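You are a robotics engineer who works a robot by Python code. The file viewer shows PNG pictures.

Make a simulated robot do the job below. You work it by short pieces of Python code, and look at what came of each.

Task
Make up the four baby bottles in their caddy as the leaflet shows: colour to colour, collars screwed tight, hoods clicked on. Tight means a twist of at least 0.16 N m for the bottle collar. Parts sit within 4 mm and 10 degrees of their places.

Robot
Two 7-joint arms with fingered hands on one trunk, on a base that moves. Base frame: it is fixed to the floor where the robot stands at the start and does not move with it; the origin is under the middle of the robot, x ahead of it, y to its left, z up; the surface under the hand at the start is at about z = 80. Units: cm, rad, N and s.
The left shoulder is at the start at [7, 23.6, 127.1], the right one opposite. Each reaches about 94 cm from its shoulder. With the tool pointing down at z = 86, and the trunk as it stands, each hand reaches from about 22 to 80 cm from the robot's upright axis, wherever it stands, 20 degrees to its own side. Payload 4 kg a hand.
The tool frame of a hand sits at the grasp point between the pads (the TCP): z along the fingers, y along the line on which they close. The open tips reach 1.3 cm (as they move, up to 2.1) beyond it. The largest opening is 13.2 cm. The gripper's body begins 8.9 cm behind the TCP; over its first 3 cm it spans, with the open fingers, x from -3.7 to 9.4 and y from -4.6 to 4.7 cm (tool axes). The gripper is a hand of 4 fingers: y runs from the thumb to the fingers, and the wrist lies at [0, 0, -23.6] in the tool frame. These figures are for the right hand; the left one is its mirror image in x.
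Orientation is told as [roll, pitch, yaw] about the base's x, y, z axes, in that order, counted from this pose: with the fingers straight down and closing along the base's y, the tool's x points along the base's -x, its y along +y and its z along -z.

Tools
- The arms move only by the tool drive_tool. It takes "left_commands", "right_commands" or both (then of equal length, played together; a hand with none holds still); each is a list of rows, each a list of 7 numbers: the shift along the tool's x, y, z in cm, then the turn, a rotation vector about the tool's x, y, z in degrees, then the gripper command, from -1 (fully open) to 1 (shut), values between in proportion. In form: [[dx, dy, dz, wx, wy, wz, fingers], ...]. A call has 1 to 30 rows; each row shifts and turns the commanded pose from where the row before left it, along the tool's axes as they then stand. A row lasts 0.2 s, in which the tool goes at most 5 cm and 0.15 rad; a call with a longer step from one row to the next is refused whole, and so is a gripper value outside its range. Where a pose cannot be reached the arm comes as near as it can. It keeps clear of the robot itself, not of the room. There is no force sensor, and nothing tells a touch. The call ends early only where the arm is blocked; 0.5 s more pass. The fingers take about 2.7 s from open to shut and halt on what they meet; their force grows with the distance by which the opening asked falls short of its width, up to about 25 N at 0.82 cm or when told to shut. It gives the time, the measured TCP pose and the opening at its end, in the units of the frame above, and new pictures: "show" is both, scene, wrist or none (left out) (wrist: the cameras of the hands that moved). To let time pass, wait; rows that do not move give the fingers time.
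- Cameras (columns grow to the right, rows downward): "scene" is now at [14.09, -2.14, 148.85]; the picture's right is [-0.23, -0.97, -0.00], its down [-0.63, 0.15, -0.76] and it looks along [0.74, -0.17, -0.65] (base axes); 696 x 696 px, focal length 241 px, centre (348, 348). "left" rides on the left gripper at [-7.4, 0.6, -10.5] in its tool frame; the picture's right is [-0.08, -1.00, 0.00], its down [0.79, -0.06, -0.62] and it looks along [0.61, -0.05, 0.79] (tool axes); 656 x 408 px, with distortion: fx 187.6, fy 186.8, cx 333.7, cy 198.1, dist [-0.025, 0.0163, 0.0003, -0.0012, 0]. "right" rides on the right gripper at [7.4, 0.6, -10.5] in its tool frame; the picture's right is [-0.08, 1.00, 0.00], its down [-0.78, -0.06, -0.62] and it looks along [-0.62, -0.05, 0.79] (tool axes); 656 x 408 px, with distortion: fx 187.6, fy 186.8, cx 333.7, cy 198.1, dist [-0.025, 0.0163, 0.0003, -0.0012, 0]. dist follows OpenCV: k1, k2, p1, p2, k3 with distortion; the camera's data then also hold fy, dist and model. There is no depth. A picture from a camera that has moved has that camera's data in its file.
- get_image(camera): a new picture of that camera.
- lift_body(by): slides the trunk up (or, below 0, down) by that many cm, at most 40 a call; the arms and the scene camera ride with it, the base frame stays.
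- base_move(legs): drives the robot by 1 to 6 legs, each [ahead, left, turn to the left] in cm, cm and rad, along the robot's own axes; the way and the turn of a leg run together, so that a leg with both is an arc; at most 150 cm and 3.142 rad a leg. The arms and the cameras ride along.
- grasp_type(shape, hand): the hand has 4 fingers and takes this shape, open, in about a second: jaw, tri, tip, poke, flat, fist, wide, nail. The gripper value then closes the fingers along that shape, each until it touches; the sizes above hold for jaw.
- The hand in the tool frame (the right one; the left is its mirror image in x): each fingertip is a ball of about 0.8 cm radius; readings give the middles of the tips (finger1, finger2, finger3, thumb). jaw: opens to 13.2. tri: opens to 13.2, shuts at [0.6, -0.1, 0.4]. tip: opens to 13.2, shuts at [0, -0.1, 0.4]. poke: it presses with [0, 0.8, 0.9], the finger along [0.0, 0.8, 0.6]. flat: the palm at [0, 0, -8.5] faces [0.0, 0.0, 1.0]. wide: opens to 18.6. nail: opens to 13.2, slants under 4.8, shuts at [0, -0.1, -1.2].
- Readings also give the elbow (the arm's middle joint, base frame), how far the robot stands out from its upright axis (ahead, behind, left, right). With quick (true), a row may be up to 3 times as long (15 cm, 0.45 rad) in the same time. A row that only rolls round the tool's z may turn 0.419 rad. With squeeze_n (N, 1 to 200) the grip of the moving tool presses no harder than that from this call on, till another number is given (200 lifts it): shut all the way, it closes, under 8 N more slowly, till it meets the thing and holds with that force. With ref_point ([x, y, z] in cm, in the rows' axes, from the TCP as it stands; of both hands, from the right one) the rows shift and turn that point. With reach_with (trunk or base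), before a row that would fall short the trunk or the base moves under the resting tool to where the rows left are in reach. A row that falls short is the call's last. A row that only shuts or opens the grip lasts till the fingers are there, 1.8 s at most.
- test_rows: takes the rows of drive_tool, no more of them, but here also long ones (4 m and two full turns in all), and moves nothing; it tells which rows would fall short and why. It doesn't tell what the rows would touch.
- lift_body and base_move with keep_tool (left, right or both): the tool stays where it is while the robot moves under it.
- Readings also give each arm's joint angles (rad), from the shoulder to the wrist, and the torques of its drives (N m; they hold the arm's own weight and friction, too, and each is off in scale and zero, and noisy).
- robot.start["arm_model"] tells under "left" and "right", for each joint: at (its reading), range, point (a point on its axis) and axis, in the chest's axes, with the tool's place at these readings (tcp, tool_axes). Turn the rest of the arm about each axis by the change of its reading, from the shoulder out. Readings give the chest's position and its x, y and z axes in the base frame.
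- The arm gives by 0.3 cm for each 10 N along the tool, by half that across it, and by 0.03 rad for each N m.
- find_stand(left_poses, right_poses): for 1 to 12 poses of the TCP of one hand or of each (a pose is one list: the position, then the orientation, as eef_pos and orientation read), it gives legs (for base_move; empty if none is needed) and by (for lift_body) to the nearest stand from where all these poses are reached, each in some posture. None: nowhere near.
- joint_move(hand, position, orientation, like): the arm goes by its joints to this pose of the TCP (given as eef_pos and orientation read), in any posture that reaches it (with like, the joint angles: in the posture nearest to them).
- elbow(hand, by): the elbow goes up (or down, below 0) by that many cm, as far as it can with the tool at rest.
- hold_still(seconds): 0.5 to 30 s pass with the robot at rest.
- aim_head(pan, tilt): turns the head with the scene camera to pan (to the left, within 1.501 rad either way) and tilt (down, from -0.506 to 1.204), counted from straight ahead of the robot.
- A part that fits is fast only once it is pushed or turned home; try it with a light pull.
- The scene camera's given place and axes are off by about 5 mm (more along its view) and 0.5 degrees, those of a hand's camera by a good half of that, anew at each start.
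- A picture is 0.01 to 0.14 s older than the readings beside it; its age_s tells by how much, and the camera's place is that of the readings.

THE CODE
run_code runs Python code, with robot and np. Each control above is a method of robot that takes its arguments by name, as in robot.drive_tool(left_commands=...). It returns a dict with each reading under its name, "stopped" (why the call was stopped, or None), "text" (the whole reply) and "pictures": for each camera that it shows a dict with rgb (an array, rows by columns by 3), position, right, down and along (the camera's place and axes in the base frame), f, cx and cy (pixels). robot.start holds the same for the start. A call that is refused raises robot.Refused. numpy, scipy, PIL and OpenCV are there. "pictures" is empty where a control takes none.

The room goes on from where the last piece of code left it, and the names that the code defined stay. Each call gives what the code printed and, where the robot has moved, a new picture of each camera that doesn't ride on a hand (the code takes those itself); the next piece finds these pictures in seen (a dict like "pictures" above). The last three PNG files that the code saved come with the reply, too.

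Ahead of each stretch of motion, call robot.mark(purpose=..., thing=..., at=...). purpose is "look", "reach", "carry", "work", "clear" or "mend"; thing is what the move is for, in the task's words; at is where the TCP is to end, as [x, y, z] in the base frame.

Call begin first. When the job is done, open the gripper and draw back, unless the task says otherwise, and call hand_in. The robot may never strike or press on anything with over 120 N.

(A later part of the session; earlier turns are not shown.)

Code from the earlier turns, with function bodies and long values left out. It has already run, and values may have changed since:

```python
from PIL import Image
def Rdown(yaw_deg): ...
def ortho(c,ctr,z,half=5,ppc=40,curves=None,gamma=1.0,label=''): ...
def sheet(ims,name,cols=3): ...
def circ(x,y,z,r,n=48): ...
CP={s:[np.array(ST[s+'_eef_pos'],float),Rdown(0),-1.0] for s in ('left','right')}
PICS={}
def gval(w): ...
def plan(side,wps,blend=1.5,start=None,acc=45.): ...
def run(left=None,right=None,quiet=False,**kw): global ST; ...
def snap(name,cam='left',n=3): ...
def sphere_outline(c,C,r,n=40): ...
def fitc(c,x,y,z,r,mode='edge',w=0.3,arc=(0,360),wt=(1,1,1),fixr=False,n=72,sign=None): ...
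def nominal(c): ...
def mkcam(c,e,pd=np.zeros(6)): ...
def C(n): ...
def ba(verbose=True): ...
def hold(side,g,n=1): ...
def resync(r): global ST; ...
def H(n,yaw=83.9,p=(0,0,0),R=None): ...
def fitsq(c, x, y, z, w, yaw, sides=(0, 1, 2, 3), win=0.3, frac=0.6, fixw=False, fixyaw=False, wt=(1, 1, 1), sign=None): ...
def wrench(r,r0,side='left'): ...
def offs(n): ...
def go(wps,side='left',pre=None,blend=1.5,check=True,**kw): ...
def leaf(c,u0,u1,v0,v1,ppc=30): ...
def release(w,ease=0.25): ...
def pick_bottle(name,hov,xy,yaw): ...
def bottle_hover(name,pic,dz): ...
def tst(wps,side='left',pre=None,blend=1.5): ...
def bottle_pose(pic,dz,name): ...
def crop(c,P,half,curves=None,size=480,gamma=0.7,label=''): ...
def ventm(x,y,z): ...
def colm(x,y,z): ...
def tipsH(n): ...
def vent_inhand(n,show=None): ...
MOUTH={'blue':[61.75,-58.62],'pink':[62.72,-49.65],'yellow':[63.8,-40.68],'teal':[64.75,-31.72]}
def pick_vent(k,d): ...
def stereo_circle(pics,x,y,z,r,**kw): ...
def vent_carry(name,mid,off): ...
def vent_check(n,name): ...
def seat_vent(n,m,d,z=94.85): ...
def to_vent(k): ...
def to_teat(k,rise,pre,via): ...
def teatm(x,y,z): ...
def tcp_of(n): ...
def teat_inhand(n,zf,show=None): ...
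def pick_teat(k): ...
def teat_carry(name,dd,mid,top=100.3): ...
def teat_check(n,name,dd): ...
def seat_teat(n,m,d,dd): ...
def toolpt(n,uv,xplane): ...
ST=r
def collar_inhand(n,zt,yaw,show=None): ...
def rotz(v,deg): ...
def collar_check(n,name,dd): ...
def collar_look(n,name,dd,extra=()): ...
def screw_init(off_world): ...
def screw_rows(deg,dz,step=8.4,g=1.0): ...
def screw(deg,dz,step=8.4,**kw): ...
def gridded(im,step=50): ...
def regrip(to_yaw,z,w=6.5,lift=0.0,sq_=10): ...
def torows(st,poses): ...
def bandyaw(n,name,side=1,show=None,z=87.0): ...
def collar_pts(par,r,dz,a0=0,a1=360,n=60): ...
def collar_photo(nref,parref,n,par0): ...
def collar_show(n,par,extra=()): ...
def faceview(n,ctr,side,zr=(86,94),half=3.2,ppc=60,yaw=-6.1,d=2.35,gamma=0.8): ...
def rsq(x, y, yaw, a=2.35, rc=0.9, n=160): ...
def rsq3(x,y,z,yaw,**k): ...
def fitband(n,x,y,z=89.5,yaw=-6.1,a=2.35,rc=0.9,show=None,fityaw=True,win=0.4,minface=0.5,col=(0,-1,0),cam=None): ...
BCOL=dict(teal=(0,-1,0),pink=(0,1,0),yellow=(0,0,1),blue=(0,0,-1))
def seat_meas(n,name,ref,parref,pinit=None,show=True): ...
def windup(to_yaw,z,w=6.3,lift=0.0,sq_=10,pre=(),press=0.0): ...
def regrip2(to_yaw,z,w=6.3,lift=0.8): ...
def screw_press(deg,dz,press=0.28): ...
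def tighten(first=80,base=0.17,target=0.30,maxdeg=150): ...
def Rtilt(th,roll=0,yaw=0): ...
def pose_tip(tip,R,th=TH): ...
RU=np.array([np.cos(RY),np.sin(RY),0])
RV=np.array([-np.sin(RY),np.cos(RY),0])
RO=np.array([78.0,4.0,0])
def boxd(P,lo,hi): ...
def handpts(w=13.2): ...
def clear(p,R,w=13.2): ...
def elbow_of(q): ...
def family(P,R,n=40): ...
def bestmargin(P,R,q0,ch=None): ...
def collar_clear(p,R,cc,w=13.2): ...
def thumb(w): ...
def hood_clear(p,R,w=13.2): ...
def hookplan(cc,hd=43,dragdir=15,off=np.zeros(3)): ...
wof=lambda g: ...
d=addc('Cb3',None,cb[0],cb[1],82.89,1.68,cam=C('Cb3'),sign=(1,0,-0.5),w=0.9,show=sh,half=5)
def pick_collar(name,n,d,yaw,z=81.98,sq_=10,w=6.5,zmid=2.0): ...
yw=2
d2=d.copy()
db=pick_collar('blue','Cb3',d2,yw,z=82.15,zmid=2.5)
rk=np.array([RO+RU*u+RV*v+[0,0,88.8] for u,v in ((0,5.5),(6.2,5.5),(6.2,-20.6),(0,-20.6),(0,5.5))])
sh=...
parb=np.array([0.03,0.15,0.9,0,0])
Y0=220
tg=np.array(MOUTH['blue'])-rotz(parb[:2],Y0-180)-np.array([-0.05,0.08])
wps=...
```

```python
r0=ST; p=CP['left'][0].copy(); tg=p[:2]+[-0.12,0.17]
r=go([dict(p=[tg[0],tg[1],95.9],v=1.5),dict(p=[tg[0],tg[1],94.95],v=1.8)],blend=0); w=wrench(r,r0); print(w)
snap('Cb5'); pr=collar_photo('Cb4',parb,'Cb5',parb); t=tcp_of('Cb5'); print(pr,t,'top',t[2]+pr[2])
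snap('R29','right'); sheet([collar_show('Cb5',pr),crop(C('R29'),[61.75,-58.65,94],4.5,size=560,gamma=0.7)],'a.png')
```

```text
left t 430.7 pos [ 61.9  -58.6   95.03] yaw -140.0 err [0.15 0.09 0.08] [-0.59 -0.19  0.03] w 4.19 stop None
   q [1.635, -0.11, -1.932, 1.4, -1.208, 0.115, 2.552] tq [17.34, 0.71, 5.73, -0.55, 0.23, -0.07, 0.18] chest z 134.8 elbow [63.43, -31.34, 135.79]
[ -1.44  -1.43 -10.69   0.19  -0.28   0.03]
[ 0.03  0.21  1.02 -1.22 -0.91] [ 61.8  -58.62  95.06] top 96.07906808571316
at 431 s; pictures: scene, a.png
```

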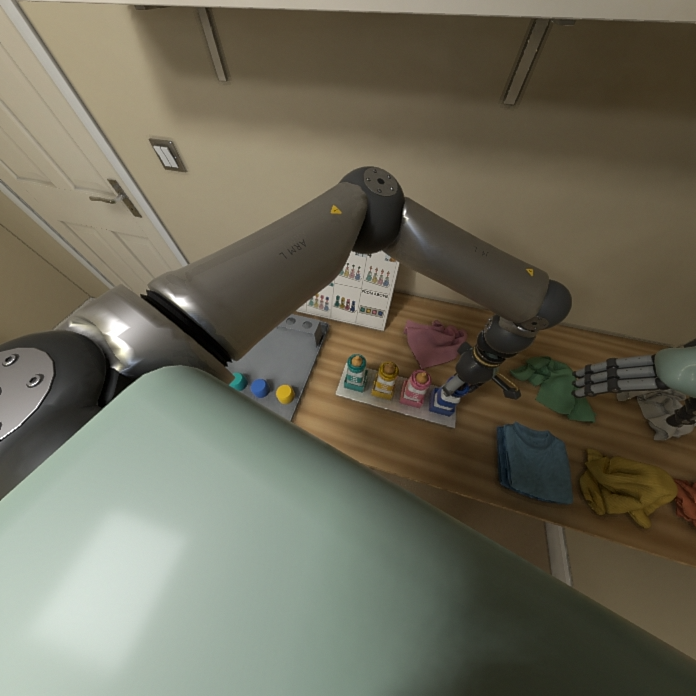

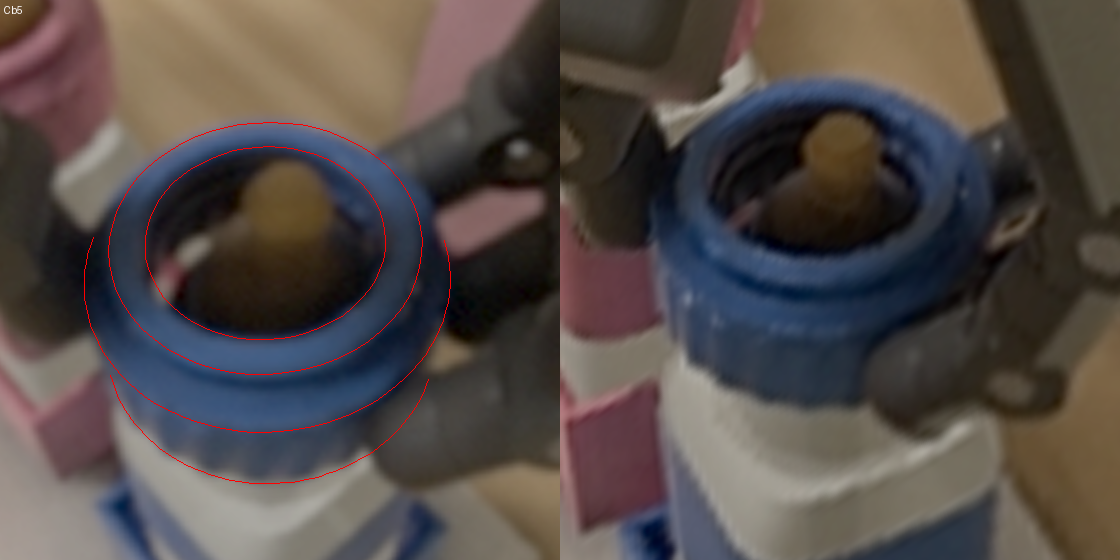

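```python
robot.mark(purpose='mend',thing='blue collar',at=[61.9,-58.8,95.0])
p=CP['left'][0].copy(); tg=p[:2]+rotz([0.22,0],312)
r=go([dict(p=[p[0],p[1],95.7],v=2.5),dict(p=[tg[0],tg[1],95.7],v=1.2),dict(p=[tg[0],tg[1],95.1],v=1.5)],blend=0); w=wrench(r,r0); print(w)
snap('Cb6'); pr=collar_photo('Cb4',parb,'Cb6',parb); t=tcp_of('Cb6'); print(pr,t,'top',t[2]+pr[2])
sh=[collar_show('Cb6',pr)]
r=run(left=release(6.3,0.0),quiet=True)
snap('Cb7'); pr=collar_photo('Cb4',parb,'Cb7',np.array([0.1,0.13,0.4,0,0])); t=tcp_of('Cb7'); ctr=t[:2]+rotz(pr[:2],Y0-180); print(pr,t,'top',t[2]+pr[2], 'centre',ctr,'offs',offs('Cb7'))
snap('R30','right'); sh+=[collar_show('Cb7',pr),crop(C('R30'),[61.75,-58.65,94],4.5,size=560,gamma=0.7)]; sheet(sh,'a.png')
```

```text
left t 432.0 pos [ 61.89 -58.69  95.02] yaw -140.0 err [-0.01  0.17 -0.08] [-0.5  -0.12  0.03] w 4.22 stop None
   q [1.632, -0.113, -1.93, 1.388, -1.211, 0.119, 2.545] tq [18.95, 1.06, 6.56, -1.09, 0.21, -0.17, 0.14] chest z 134.8 elbow [63.67, -31.65, 135.96]
[-0.46 -1.66 -7.37  0.25 -0.15 -0.01]
[-0.01  0.2   1.01 -0.99 -2.29] [ 61.86 -58.73  95.11] top 96.12044210464667
[-0.03  0.27  1.21 -2.96 -4.11] [ 61.8  -58.75  94.79] top 96.00019064871256 centre [ 61.6  -58.56] offs [-0.1   0.11 -0.31]
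at 434 s; pictures: scene, a.png
```

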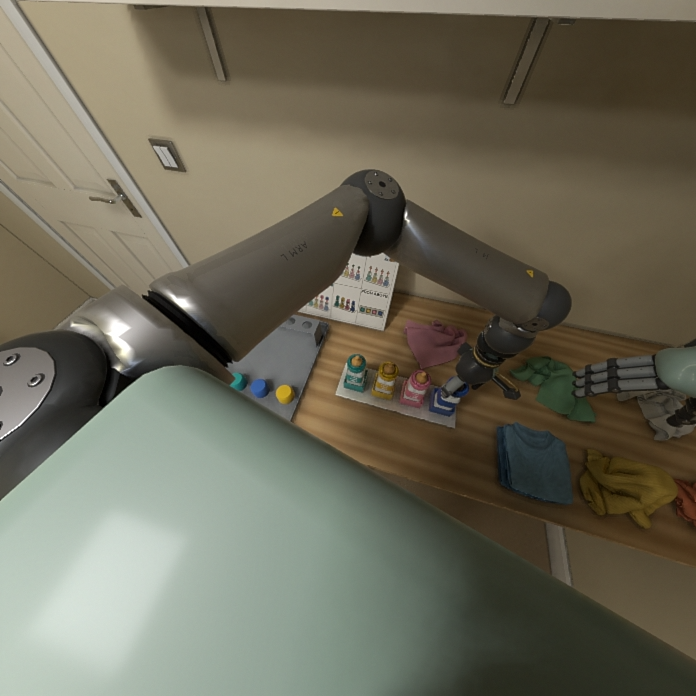

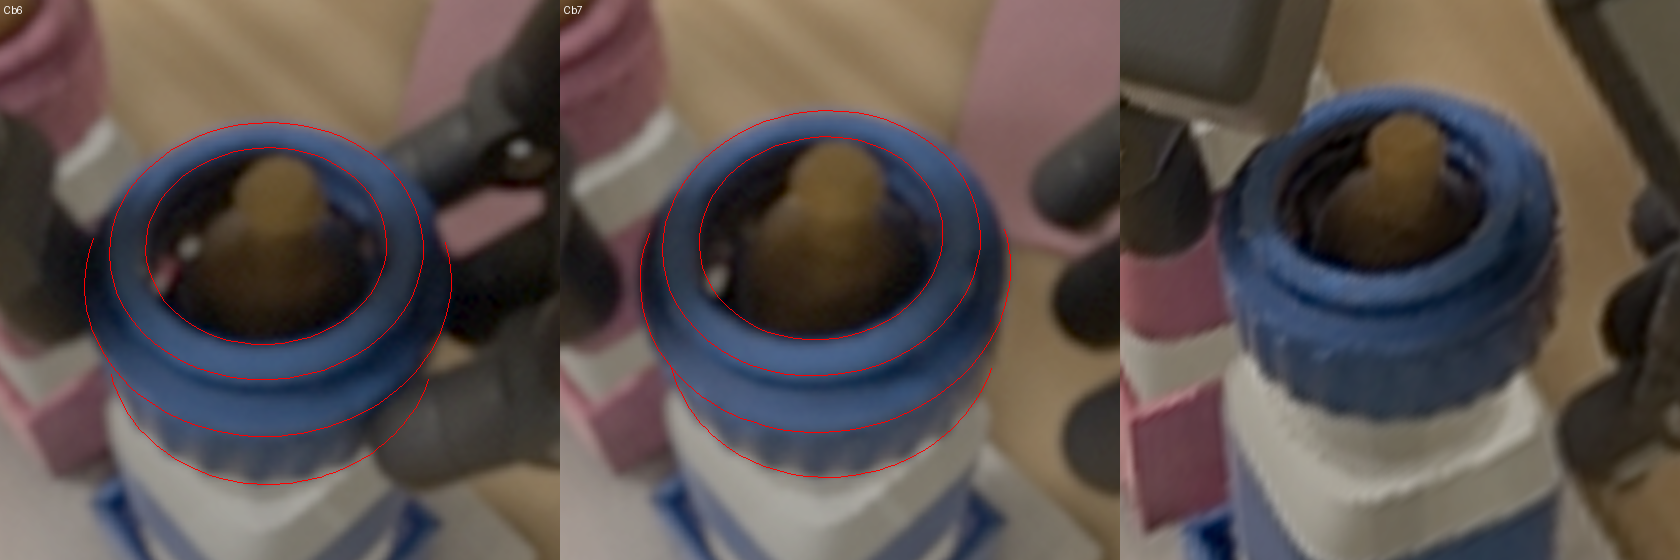

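```python
sh=[]
for n in ('R27','Tb3','Tb2'):
    c_=C(n); az=np.degrees(np.arctan2(*(c_['position'][:2]-np.array(MOUTH['blue']))[::-1]))
    v,e=fitband(n,*MOUTH['blue'],z=89.05,col=BCOL['blue']); 
    f,e2=fitc(c_,61.9,-58.65,93.8,1.98,sign=(0,-1,-1),arc=(az-100,az+100),w=0.35,n=60)
    print(n,'az %.0f'%az,'band',v,'flange',f,'%.3f'%e2)
    sh.append(ortho(c_,MOUTH['blue'],93.6,3.0,90,curves=[circ(*f),circ(v[0],v[1],93.4,2.1)],gamma=0.8,label=n))
for n in ('R27','R28','R30'):
    sh.append(ortho(C(n),MOUTH['blue'],97.0,3.0,90,curves=[circ(61.75,-58.65,97.0,0.55)],gamma=0.7,label=n))
sheet(sh,'a.png')
```

```text
R27 az -123 band [ 61.72 -58.17  -7.65] flange [ 61.79 -58.72  93.8    2.07] 0.011
Tb3 az 175 band [ 61.73 -58.58  -5.64] flange [ 61.73 -58.64  93.8    1.97] 0.011
Tb2 az 177 band [ 61.73 -58.73  -6.64] flange [ 61.81 -58.9   93.8    1.99] 0.011
at 434 s; pictures: a.png
```

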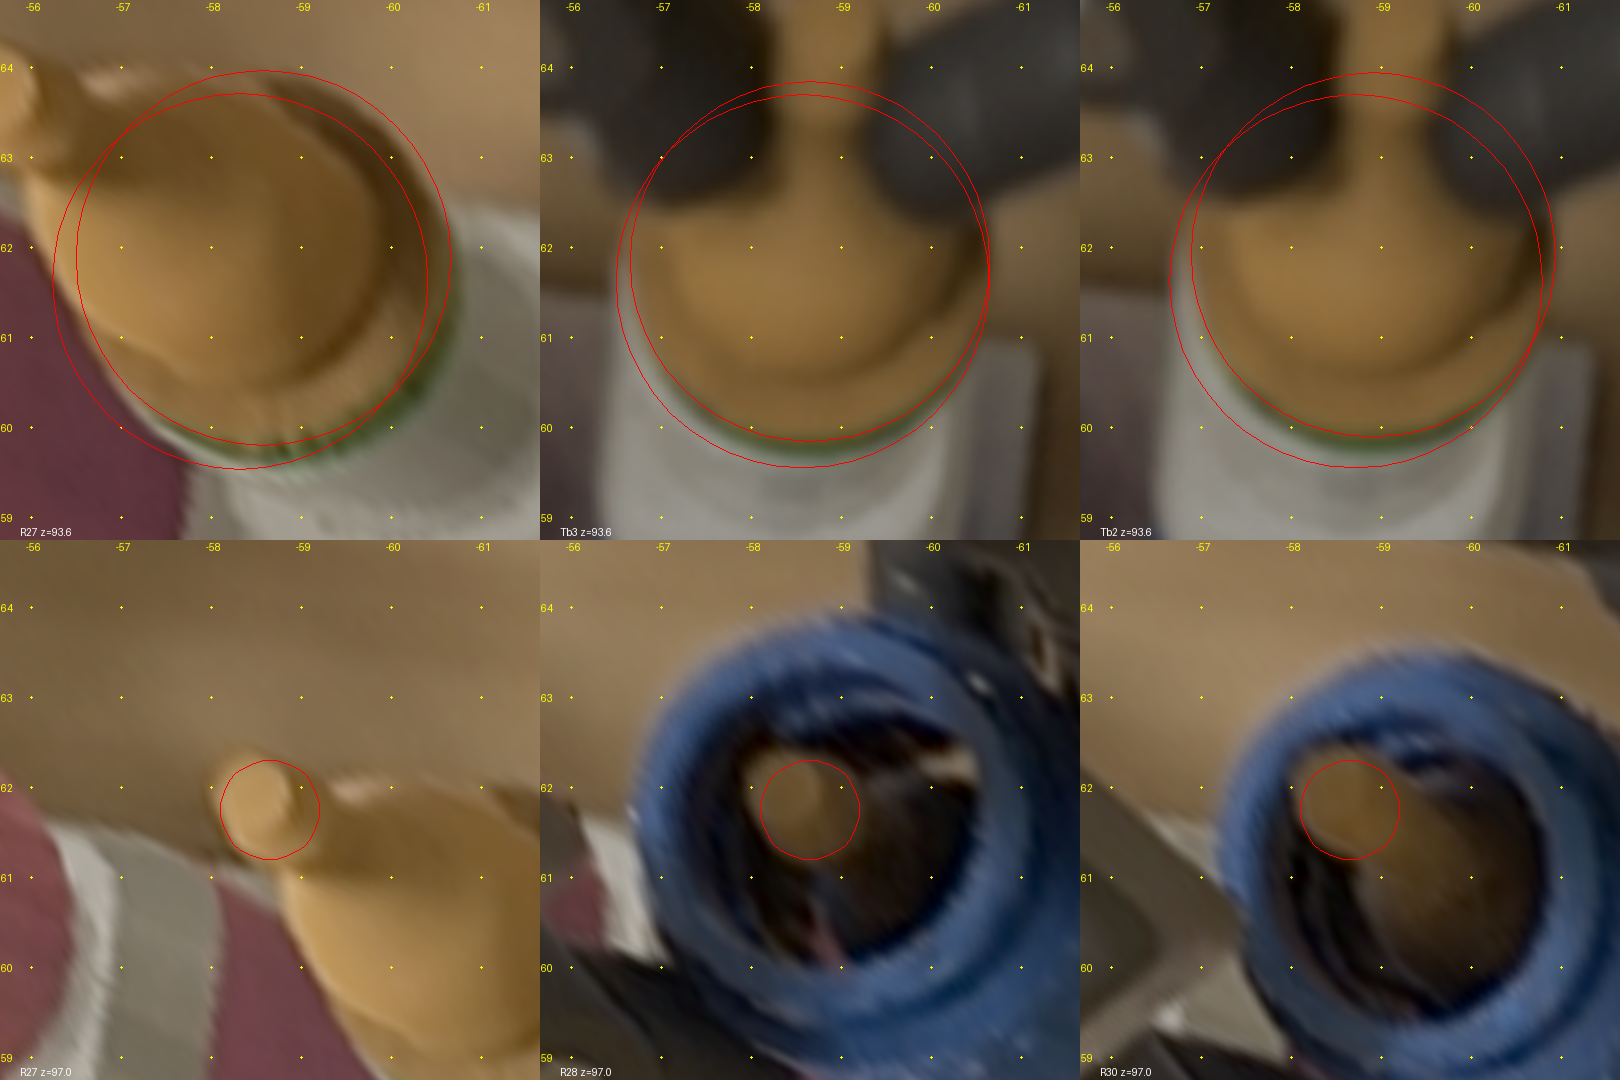

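```python
robot.mark(purpose='mend',thing='blue collar',at=[61.9,-58.8,95.8])
p,R,g=CP['left']; q=p+[0,0,0.3]; q2=p+[0.12,-0.05,1.05]
r=run(left=[(q,R,gval(6.3)),(q,R,1.0),(q,R,1.0),(q,R,1.0),((q+q2)/2,R,1.0),(q2,R,1.0)],squeeze_n=10); print(r['left_fingertips']); r0=r
par,b_,v=seat_meas('Cb8','blue','Cb4',parb,[0.03,0.15,0.9,-1,-2])
snap('R31','right')
sheet([ortho(C(n),(61.8,-58.7),97.0,2.2,120,curves=[circ(b_[0],b_[1],97.0,0.55),np.array([[b_[0],b_[1],97.0]])],gamma=0.55,label=n) for n in ('Cb8','R31','Cb4')],'b.png')
```

```text
left t 436.1 pos [ 62.04 -58.74  95.8 ] yaw -140.0 err [ 0.02  0.17 -0.35] [-0.24  0.02  0.03] w 4.32 stop None
   q [1.669, -0.115, -1.939, 1.401, -1.206, 0.154, 2.559] tq [22.16, 2.22, 8.46, -1.52, -0.02, -0.1, 0.13] chest z 134.55 elbow [63.23, -31.48, 136.63]
[[-2.33, 2.29, 0.43], [-0.01, 3.21, 0.49], [2.33, 2.19, 0.48], [0.04, -3.43, 0.28]]
tcp [ 61.96 -58.82  95.83] par [-0.1   0.08  0.92  1.14 -4.13] 
bottom centre [ 61.94 -58.67] z 94.28 band [ 61.67 -58.56  -6.22] 0.020 band-bottom [-0.28  0.11]
at 436 s; pictures: scene, a.png, b.png
```

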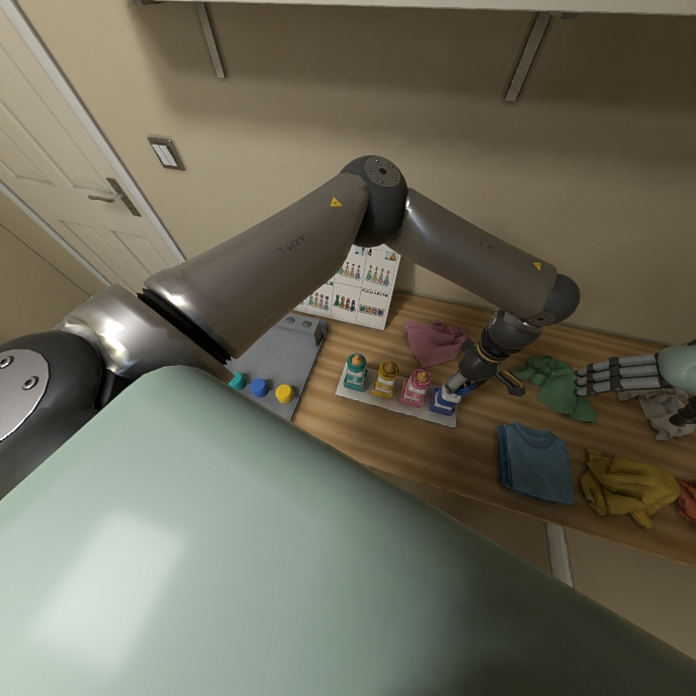

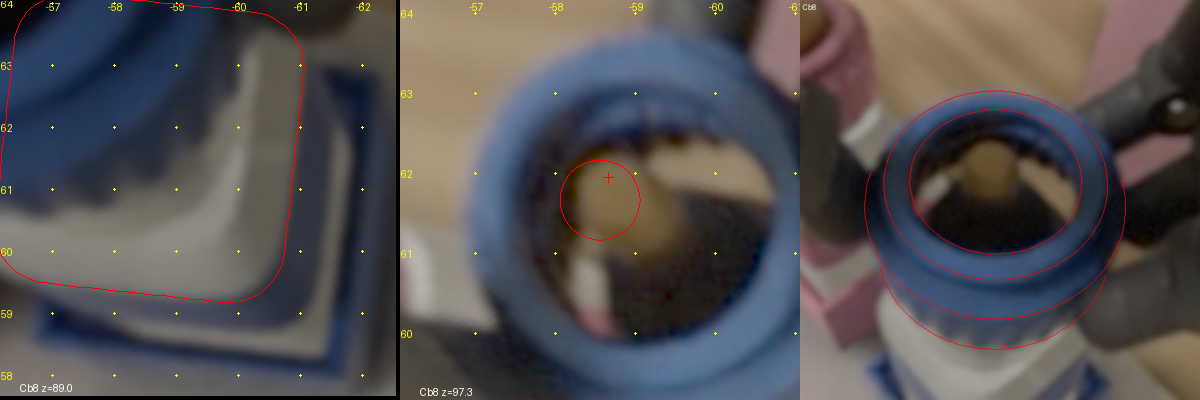

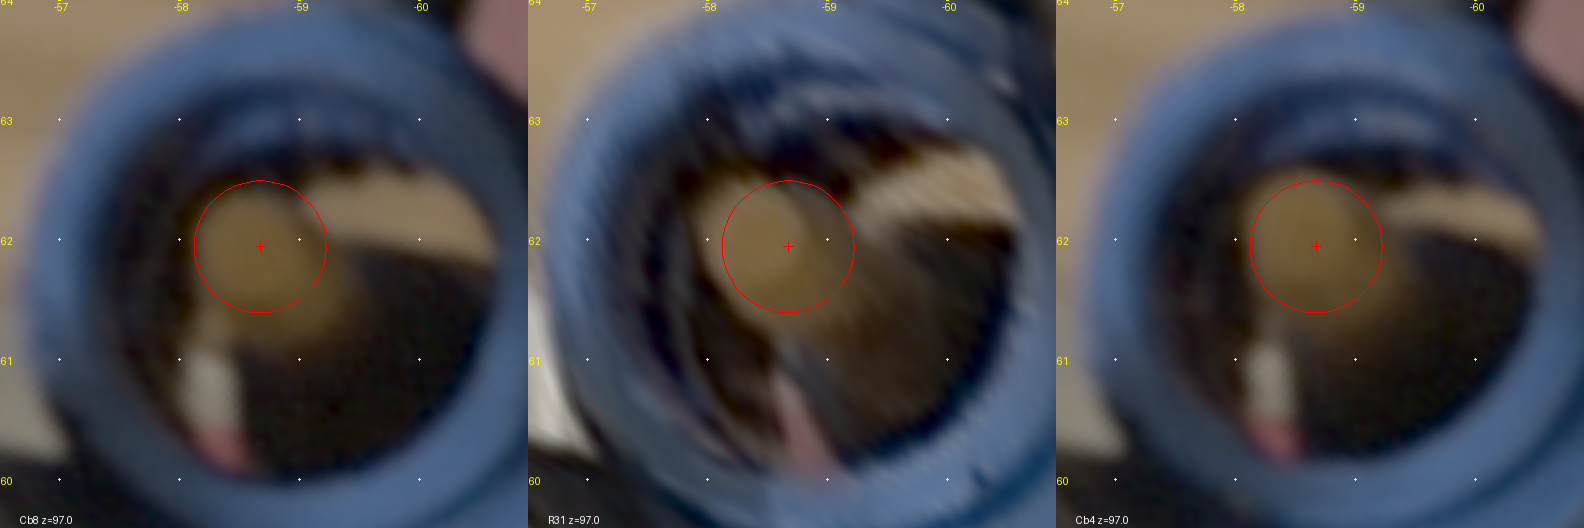

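```python
p=CP['left'][0].copy(); t1=p[:2]+[0.0,0.05]; t2=t1+[-0.13,0.15]
r=go([dict(p=[t1[0],t1[1],p[2]-0.62],v=1.5),dict(p=[t2[0],t2[1],p[2]-0.62],v=0.8)],blend=0); print(wrench(r,r0))
par,b_,v=seat_meas('Cb9','blue','Cb4',parb,par)
snap('R32','right')
sheet([ortho(C(n),(61.8,-58.7),97.0,2.2,120,curves=[circ(b_[0],b_[1],97.0,0.55),np.array([[b_[0],b_[1],97.0]])],gamma=0.55,label=n) for n in ('Cb9','R32')]+[crop(C('R32'),[61.75,-58.65,94],4.5,size=528,gamma=0.7)],'b.png')
```

```text
left t 437.2 pos [ 61.97 -58.56  95.26] yaw -140.0 err [ 0.08  0.15 -0.27] [-0.32  0.11  0.03] w 4.23 stop None
   q [1.658, -0.113, -1.943, 1.403, -1.201, 0.145, 2.559] tq [21.18, 2.56, 8.0, -1.11, -0.08, -0.21, 0.17] chest z 134.56 elbow [63.48, -31.56, 136.32]
[-0.51  0.85 -1.77 -0.23 -0.2   0.04]
tcp [ 61.87 -58.61  95.3 ] par [-0.03  0.07  0.91  1.46 -2.3 ] 
bottom centre [ 61.83 -58.47] z 93.73 band [ 61.6  -58.48  -5.57] 0.020 band-bottom [-0.24 -0.01]
at 437 s; pictures: scene, a.png, b.png
```

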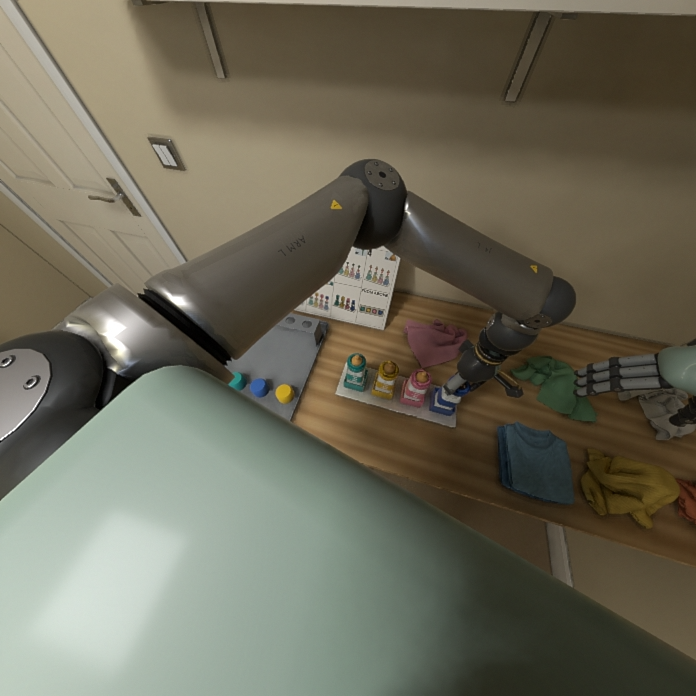

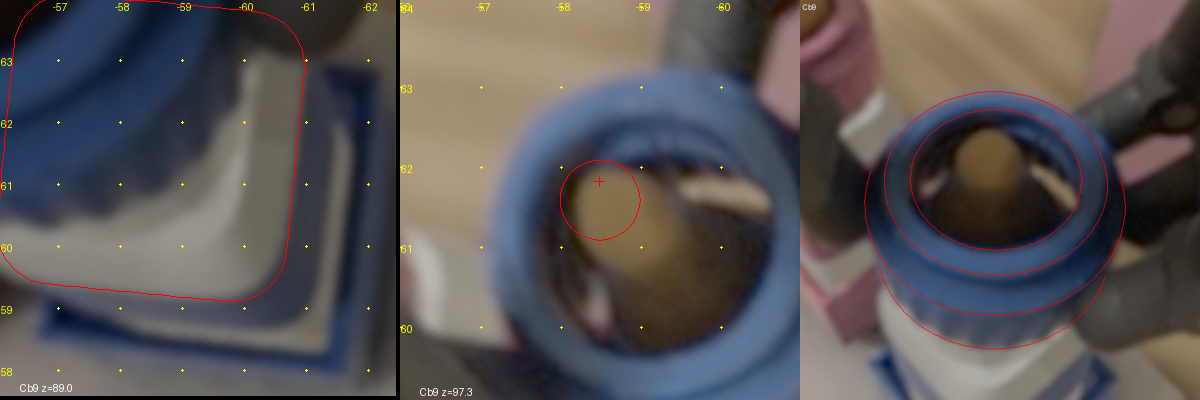

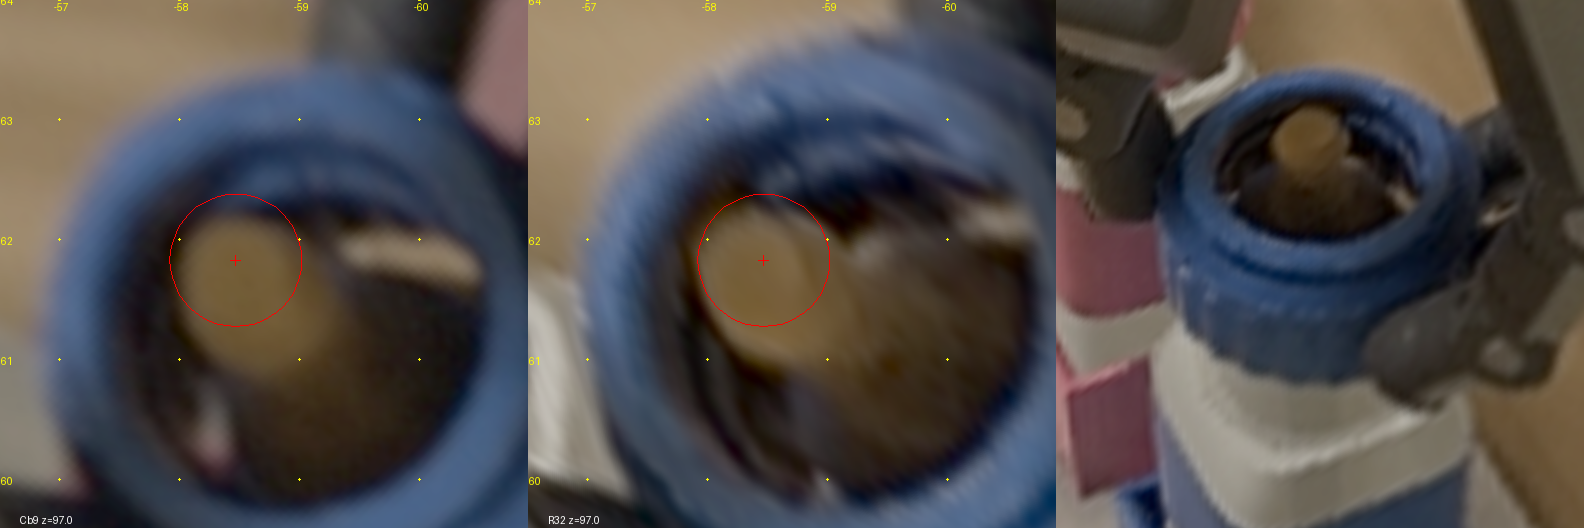

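```python
p=CP['left'][0].copy(); t1=p[:2]+[-0.16,-0.03]
r=go([dict(p=p+[0,0,0.17],v=1.0),dict(p=[t1[0],t1[1],p[2]+0.17],v=0.8),dict(p=[t1[0],t1[1],95.0],v=1.3)],blend=0); w=wrench(r,r0); print(w)
par,b_,v=seat_meas('Cb10','blue','Cb4',parb,par)
snap('R33','right')
sheet([crop(C('R33'),[61.75,-58.65,94],4.5,size=528,gamma=0.7)],'b.png')
```

```text
left t 438.5 pos [ 61.64 -58.55  95.1 ] yaw -140.0 err [-0.09  0.19  0.1 ] [-0.56 -0.32  0.03] w 4.24 stop None
   q [1.653, -0.112, -1.943, 1.408, -1.197, 0.131, 2.564] tq [18.62, 1.52, 5.83, -0.46, 0.08, -0.06, 0.18] chest z 134.53 elbow [63.72, -31.31, 136.18]
[-1.2   0.21 -9.31 -0.14 -0.24  0.05]
tcp [ 61.59 -58.64  95.1 ] par [-0.06  0.13  0.98 -0.04 -4.47] 
bottom centre [ 61.61 -58.46] z 93.61 band [ 61.62 -58.55  -7.21] 0.021 band-bottom [ 0.01 -0.09]
at 438 s; pictures: scene, a.png, b.png
```

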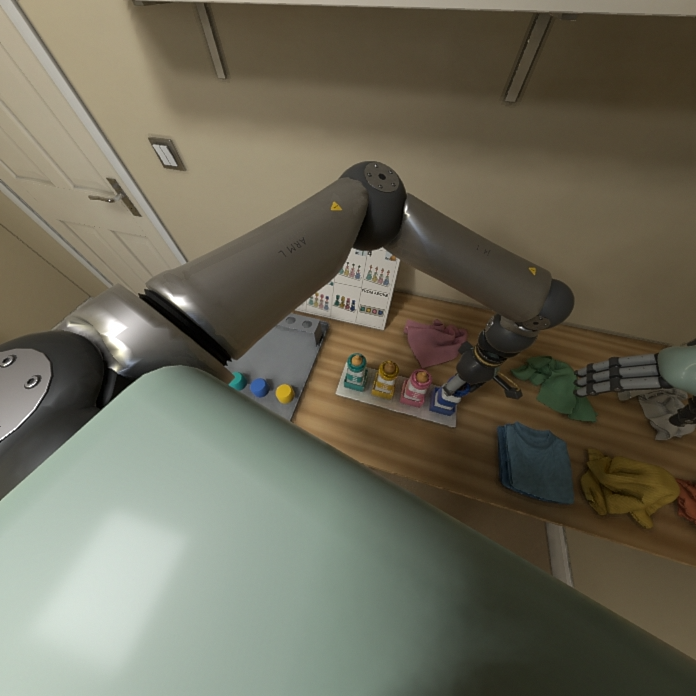

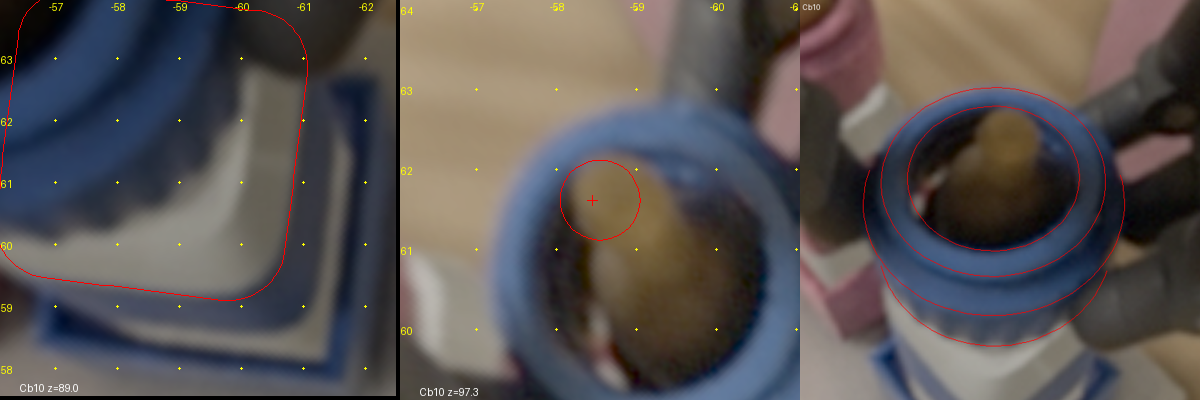

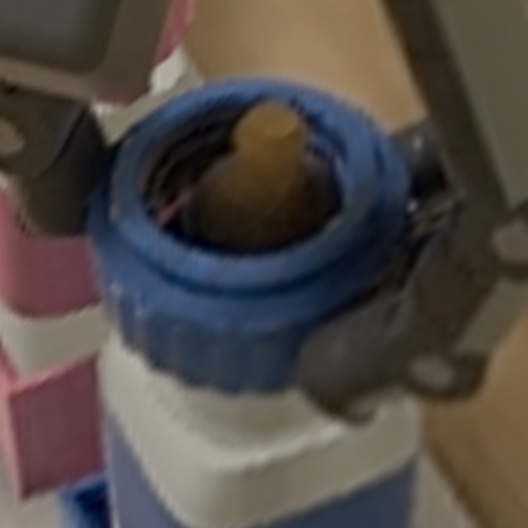

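```python
p=CP['left'][0].copy(); t1=p[:2]+[0.17,-0.12]
r=go([dict(p=[p[0],p[1],95.85],v=2.5),dict(p=[t1[0],t1[1],95.85],v=1.0),dict(p=[t1[0],t1[1],95.2],v=1.3)],blend=0); w=wrench(r,r0); print(w)
par,b_,v=seat_meas('Cb11','blue','Cb4',parb,par)
snap('R34','right')
sheet([crop(C('R34'),[61.75,-58.65,94],4.5,size=528,gamma=0.7)],'b.png')
```

```text
left t 439.9 pos [ 61.93 -58.73  94.95] yaw -140.0 err [ 0.03  0.13 -0.25] [-0.25 -0.06  0.03] w 4.22 stop None
   q [1.649, -0.115, -1.941, 1.396, -1.203, 0.136, 2.553] tq [21.01, 2.13, 7.42, -1.25, 0.07, -0.16, 0.13] chest z 134.52 elbow [63.55, -31.5, 135.87]
[-0.02 -0.04 -3.6  -0.09 -0.05 -0.  ]
tcp [ 61.89 -58.77  95.04] par [-0.1   0.09  0.96  1.07 -5.65] 
bottom centre [ 61.92 -58.57] z 93.53 band [ 61.69 -58.6   -6.61] 0.021 band-bottom [-0.23 -0.03]
at 440 s; pictures: scene, a.png, b.png
```

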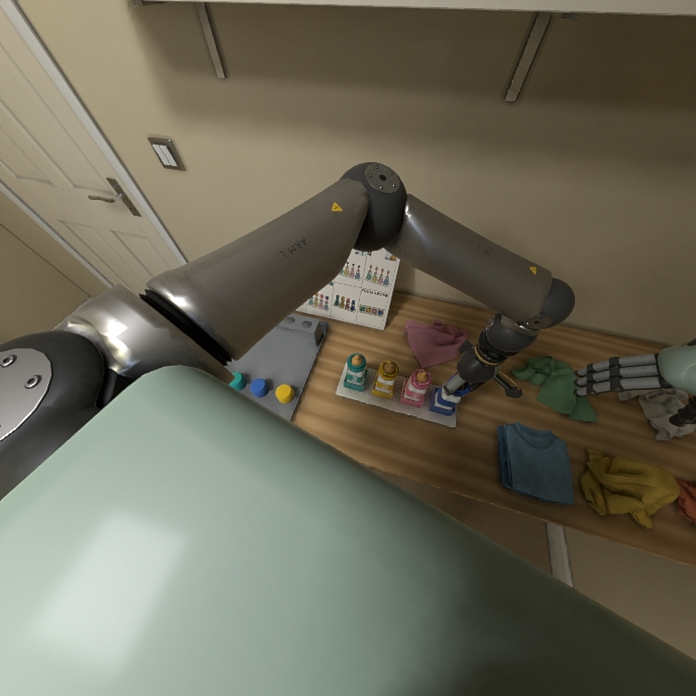

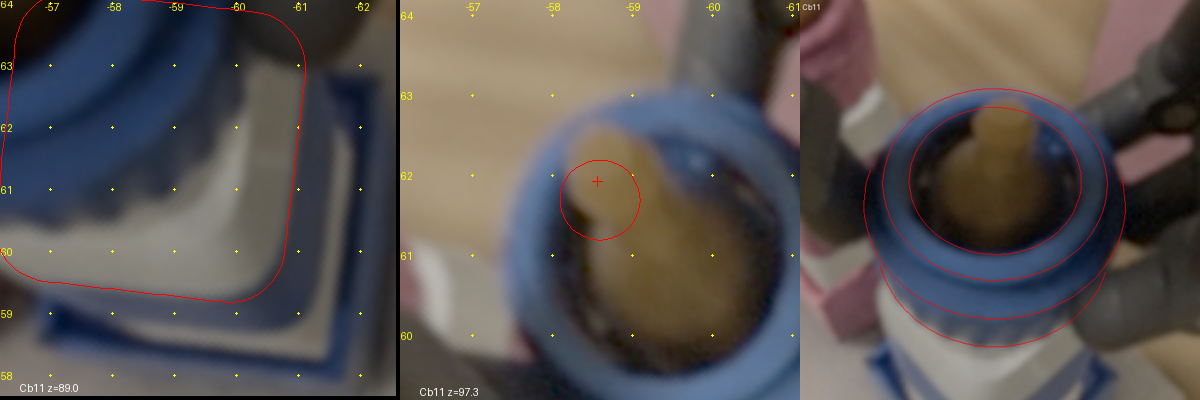

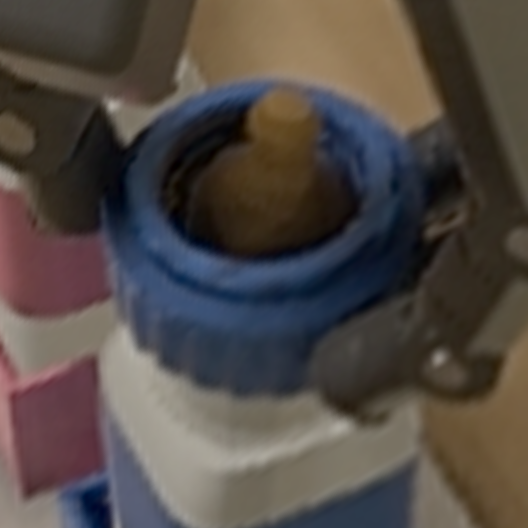

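```python
def tipview(n,b,ctr=None):
    ctr=b if ctr is None else ctr
    return ortho(C(n),ctr,97.3,1.6,165,curves=[circ(b[0],b[1],97.3,0.5),np.array([[b[0],b[1],97.3]])],gamma=0.55,label=n)
p=CP['left'][0].copy()
r=go([dict(p=[p[0],p[1],96.1],v=2.5)],blend=0); r0=r
par,b_,v=seat_meas('Cb12','blue','Cb4',parb,[-0.1,0.08,0.92,1,-4])
snap('R35','right')
sheet([tipview(n,b_) for n in ('Cb12','R35','R27')],'b.png')
```

```text
left t 440.5 pos [ 61.89 -58.78  95.83] yaw -140.1 err [-0.01  0.08 -0.27] [-0.32  0.03 -0.09] w 4.22 stop None
   q [1.662, -0.112, -1.929, 1.405, -1.215, 0.145, 2.557] tq [22.45, 2.33, 8.22, -1.26, -0.06, -0.05, 0.21] chest z 134.28 elbow [63.81, -31.31, 136.44]
tcp [ 61.83 -58.77  95.86] par [-0.06  0.1   0.92  0.41 -3.49] 
bottom centre [ 61.82 -58.63] z 94.30 band [ 61.62 -58.58  -6.5 ] 0.021 band-bottom [-0.2   0.05]
at 441 s; pictures: scene, a.png, b.png
```

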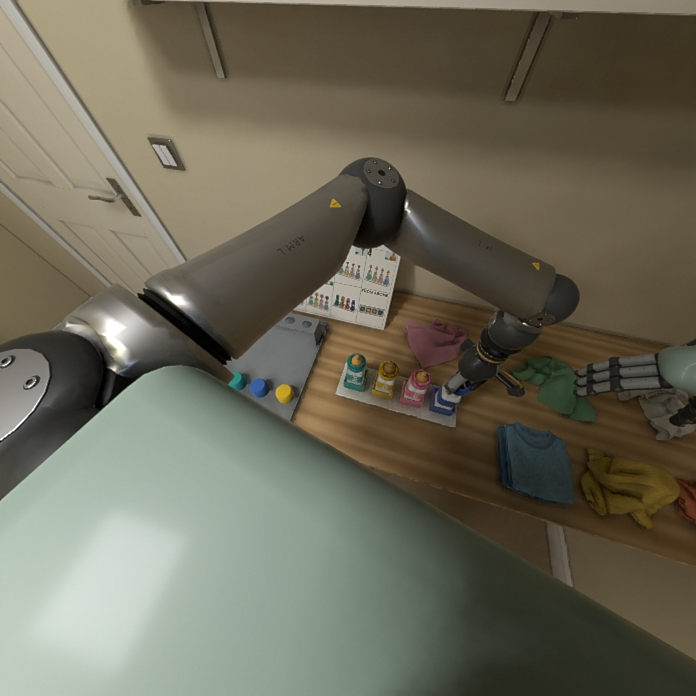

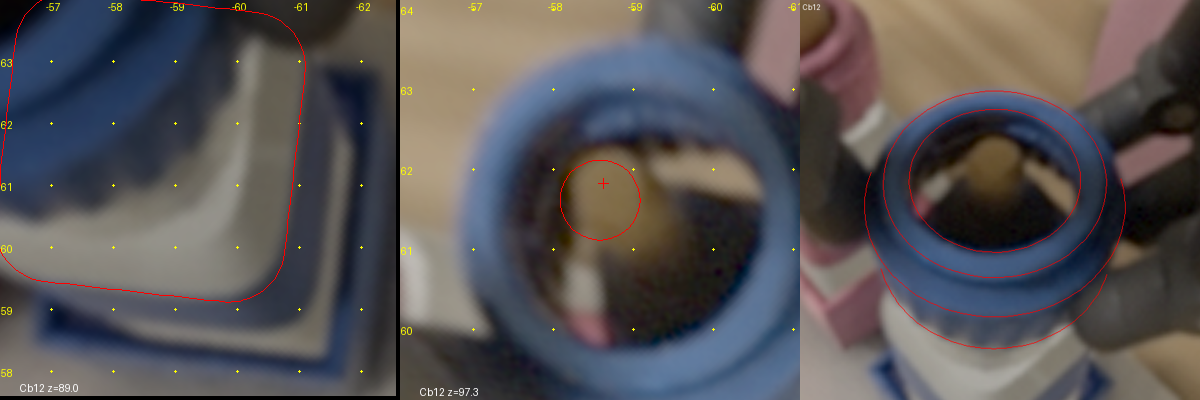

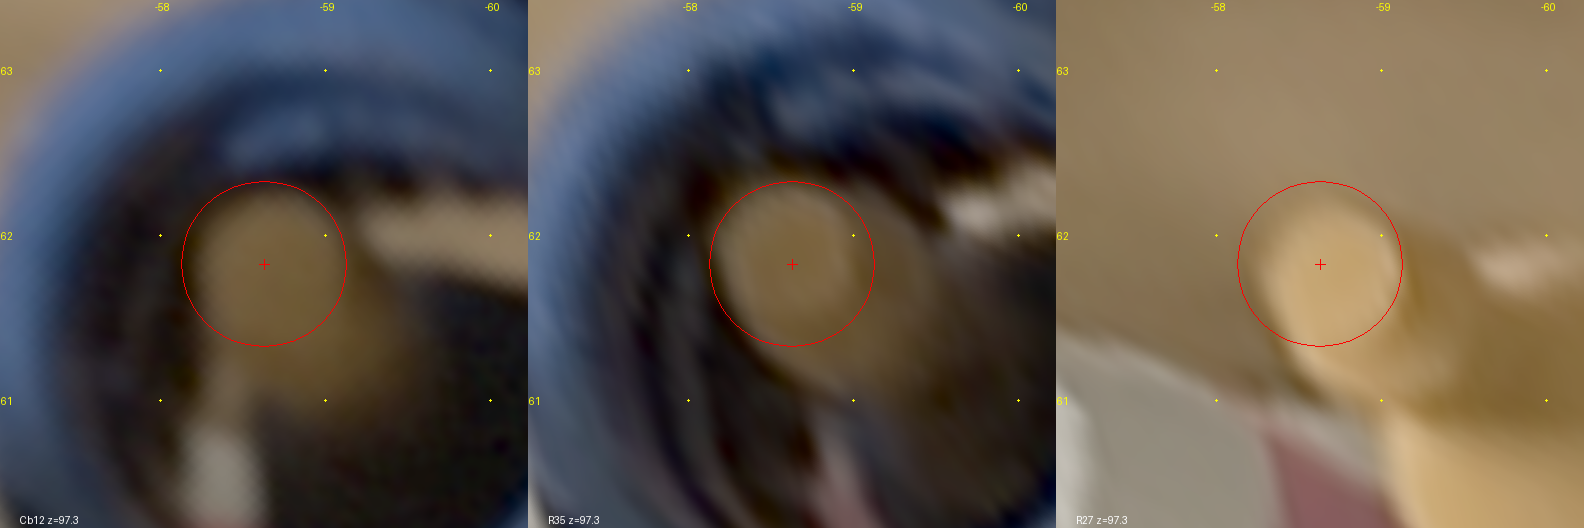

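```python
p=CP['left'][0].copy(); t1=p[:2]+[0.05,-0.09]
r=go([dict(p=[t1[0],t1[1],95.9],v=0.8),dict(p=[t1[0],t1[1],95.36],v=1.0)],blend=0); w=wrench(r,r0); print(w)
par,b_,v=seat_meas('Cb13','blue','Cb4',parb,par)
snap('R36','right')
sheet([tipview(n,b_) for n in ('Cb13','R36')]+[crop(C('R36'),[61.75,-58.65,94],4.5,size=528,gamma=0.7)],'b.png')
```

```text
left t 441.7 pos [ 61.95 -58.88  95.25] yaw -140.0 err [-0.    0.07 -0.11] [-0.32  0.03  0.03] w 4.2 stop None
   q [1.651, -0.119, -1.936, 1.388, -1.21, 0.141, 2.55] tq [20.7, 1.35, 7.26, -1.24, 0.15, -0.08, 0.18] chest z 134.29 elbow [63.4, -31.67, 135.91]
[-0.05 -1.59 -4.6   0.27 -0.02 -0.03]
tcp [ 61.91 -58.96  95.32] par [-0.03  0.08  0.93  1.99 -3.45] 
bottom centre [ 61.9  -58.76] z 93.77 band [ 61.67 -58.59  -6.27] 0.023 band-bottom [-0.23  0.17]
at 442 s; pictures: scene, a.png, b.png
```

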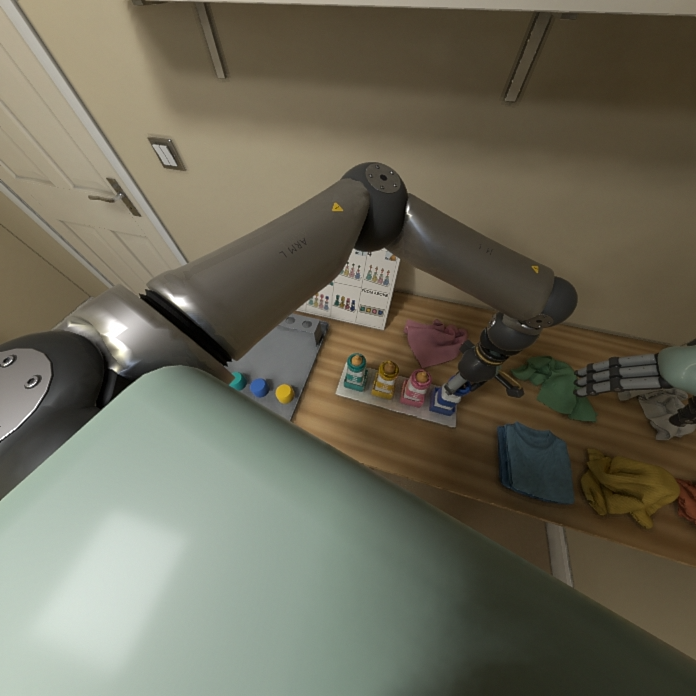

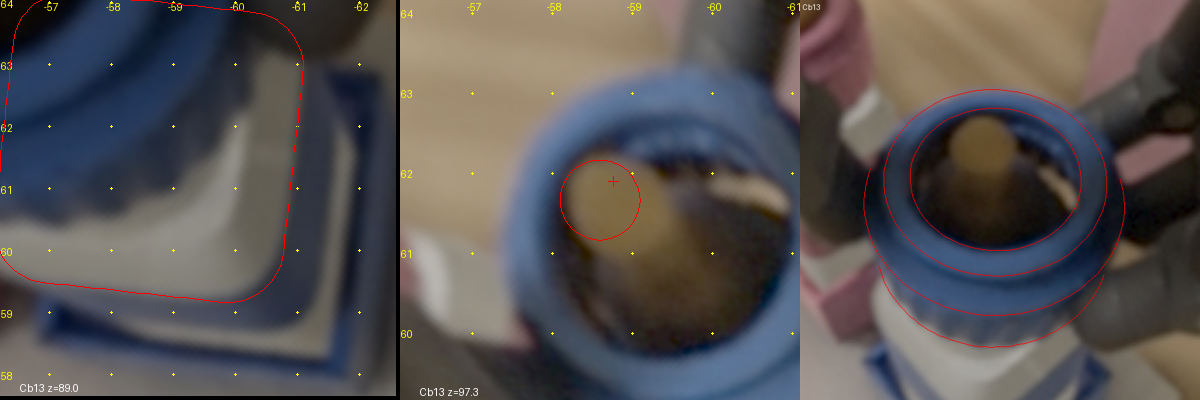

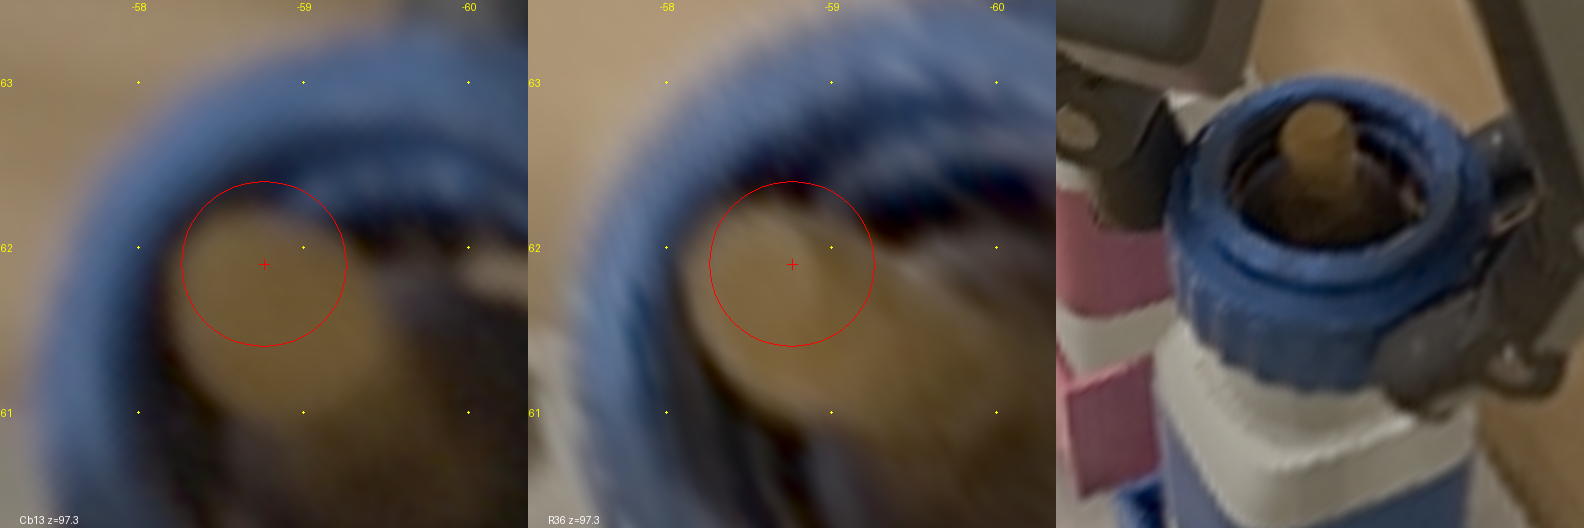

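```python
p,R,g=CP['left']; q=p+[-0.04,0.04,-0.12]
r=run(left=[(q,R,1.0),(q,R,gval(6.3))],quiet=True)
snap('Cb14'); pr=collar_photo('Cb4',parb,'Cb14',np.array([0.1,0.13,0.5,0,0])); t=tcp_of('Cb14'); ctr=t[:2]+rotz(pr[:2],Y0-180); print(pr,t,'top',t[2]+pr[2], 'centre',ctr,'offs',offs('Cb14'))
snap('R37','right'); sheet([collar_show('Cb14',pr),crop(C('R37'),[61.75,-58.65,94],4.5,size=560,gamma=0.7)],'a.png')
```

```text
[-0.1  -0.46  0.71 18.81 -5.25] [ 61.78 -58.71  94.96] top 95.66402047958674 centre [ 61.99 -59.13] offs [-0.13  0.2  -0.28]
at 444 s; pictures: scene, a.png
```

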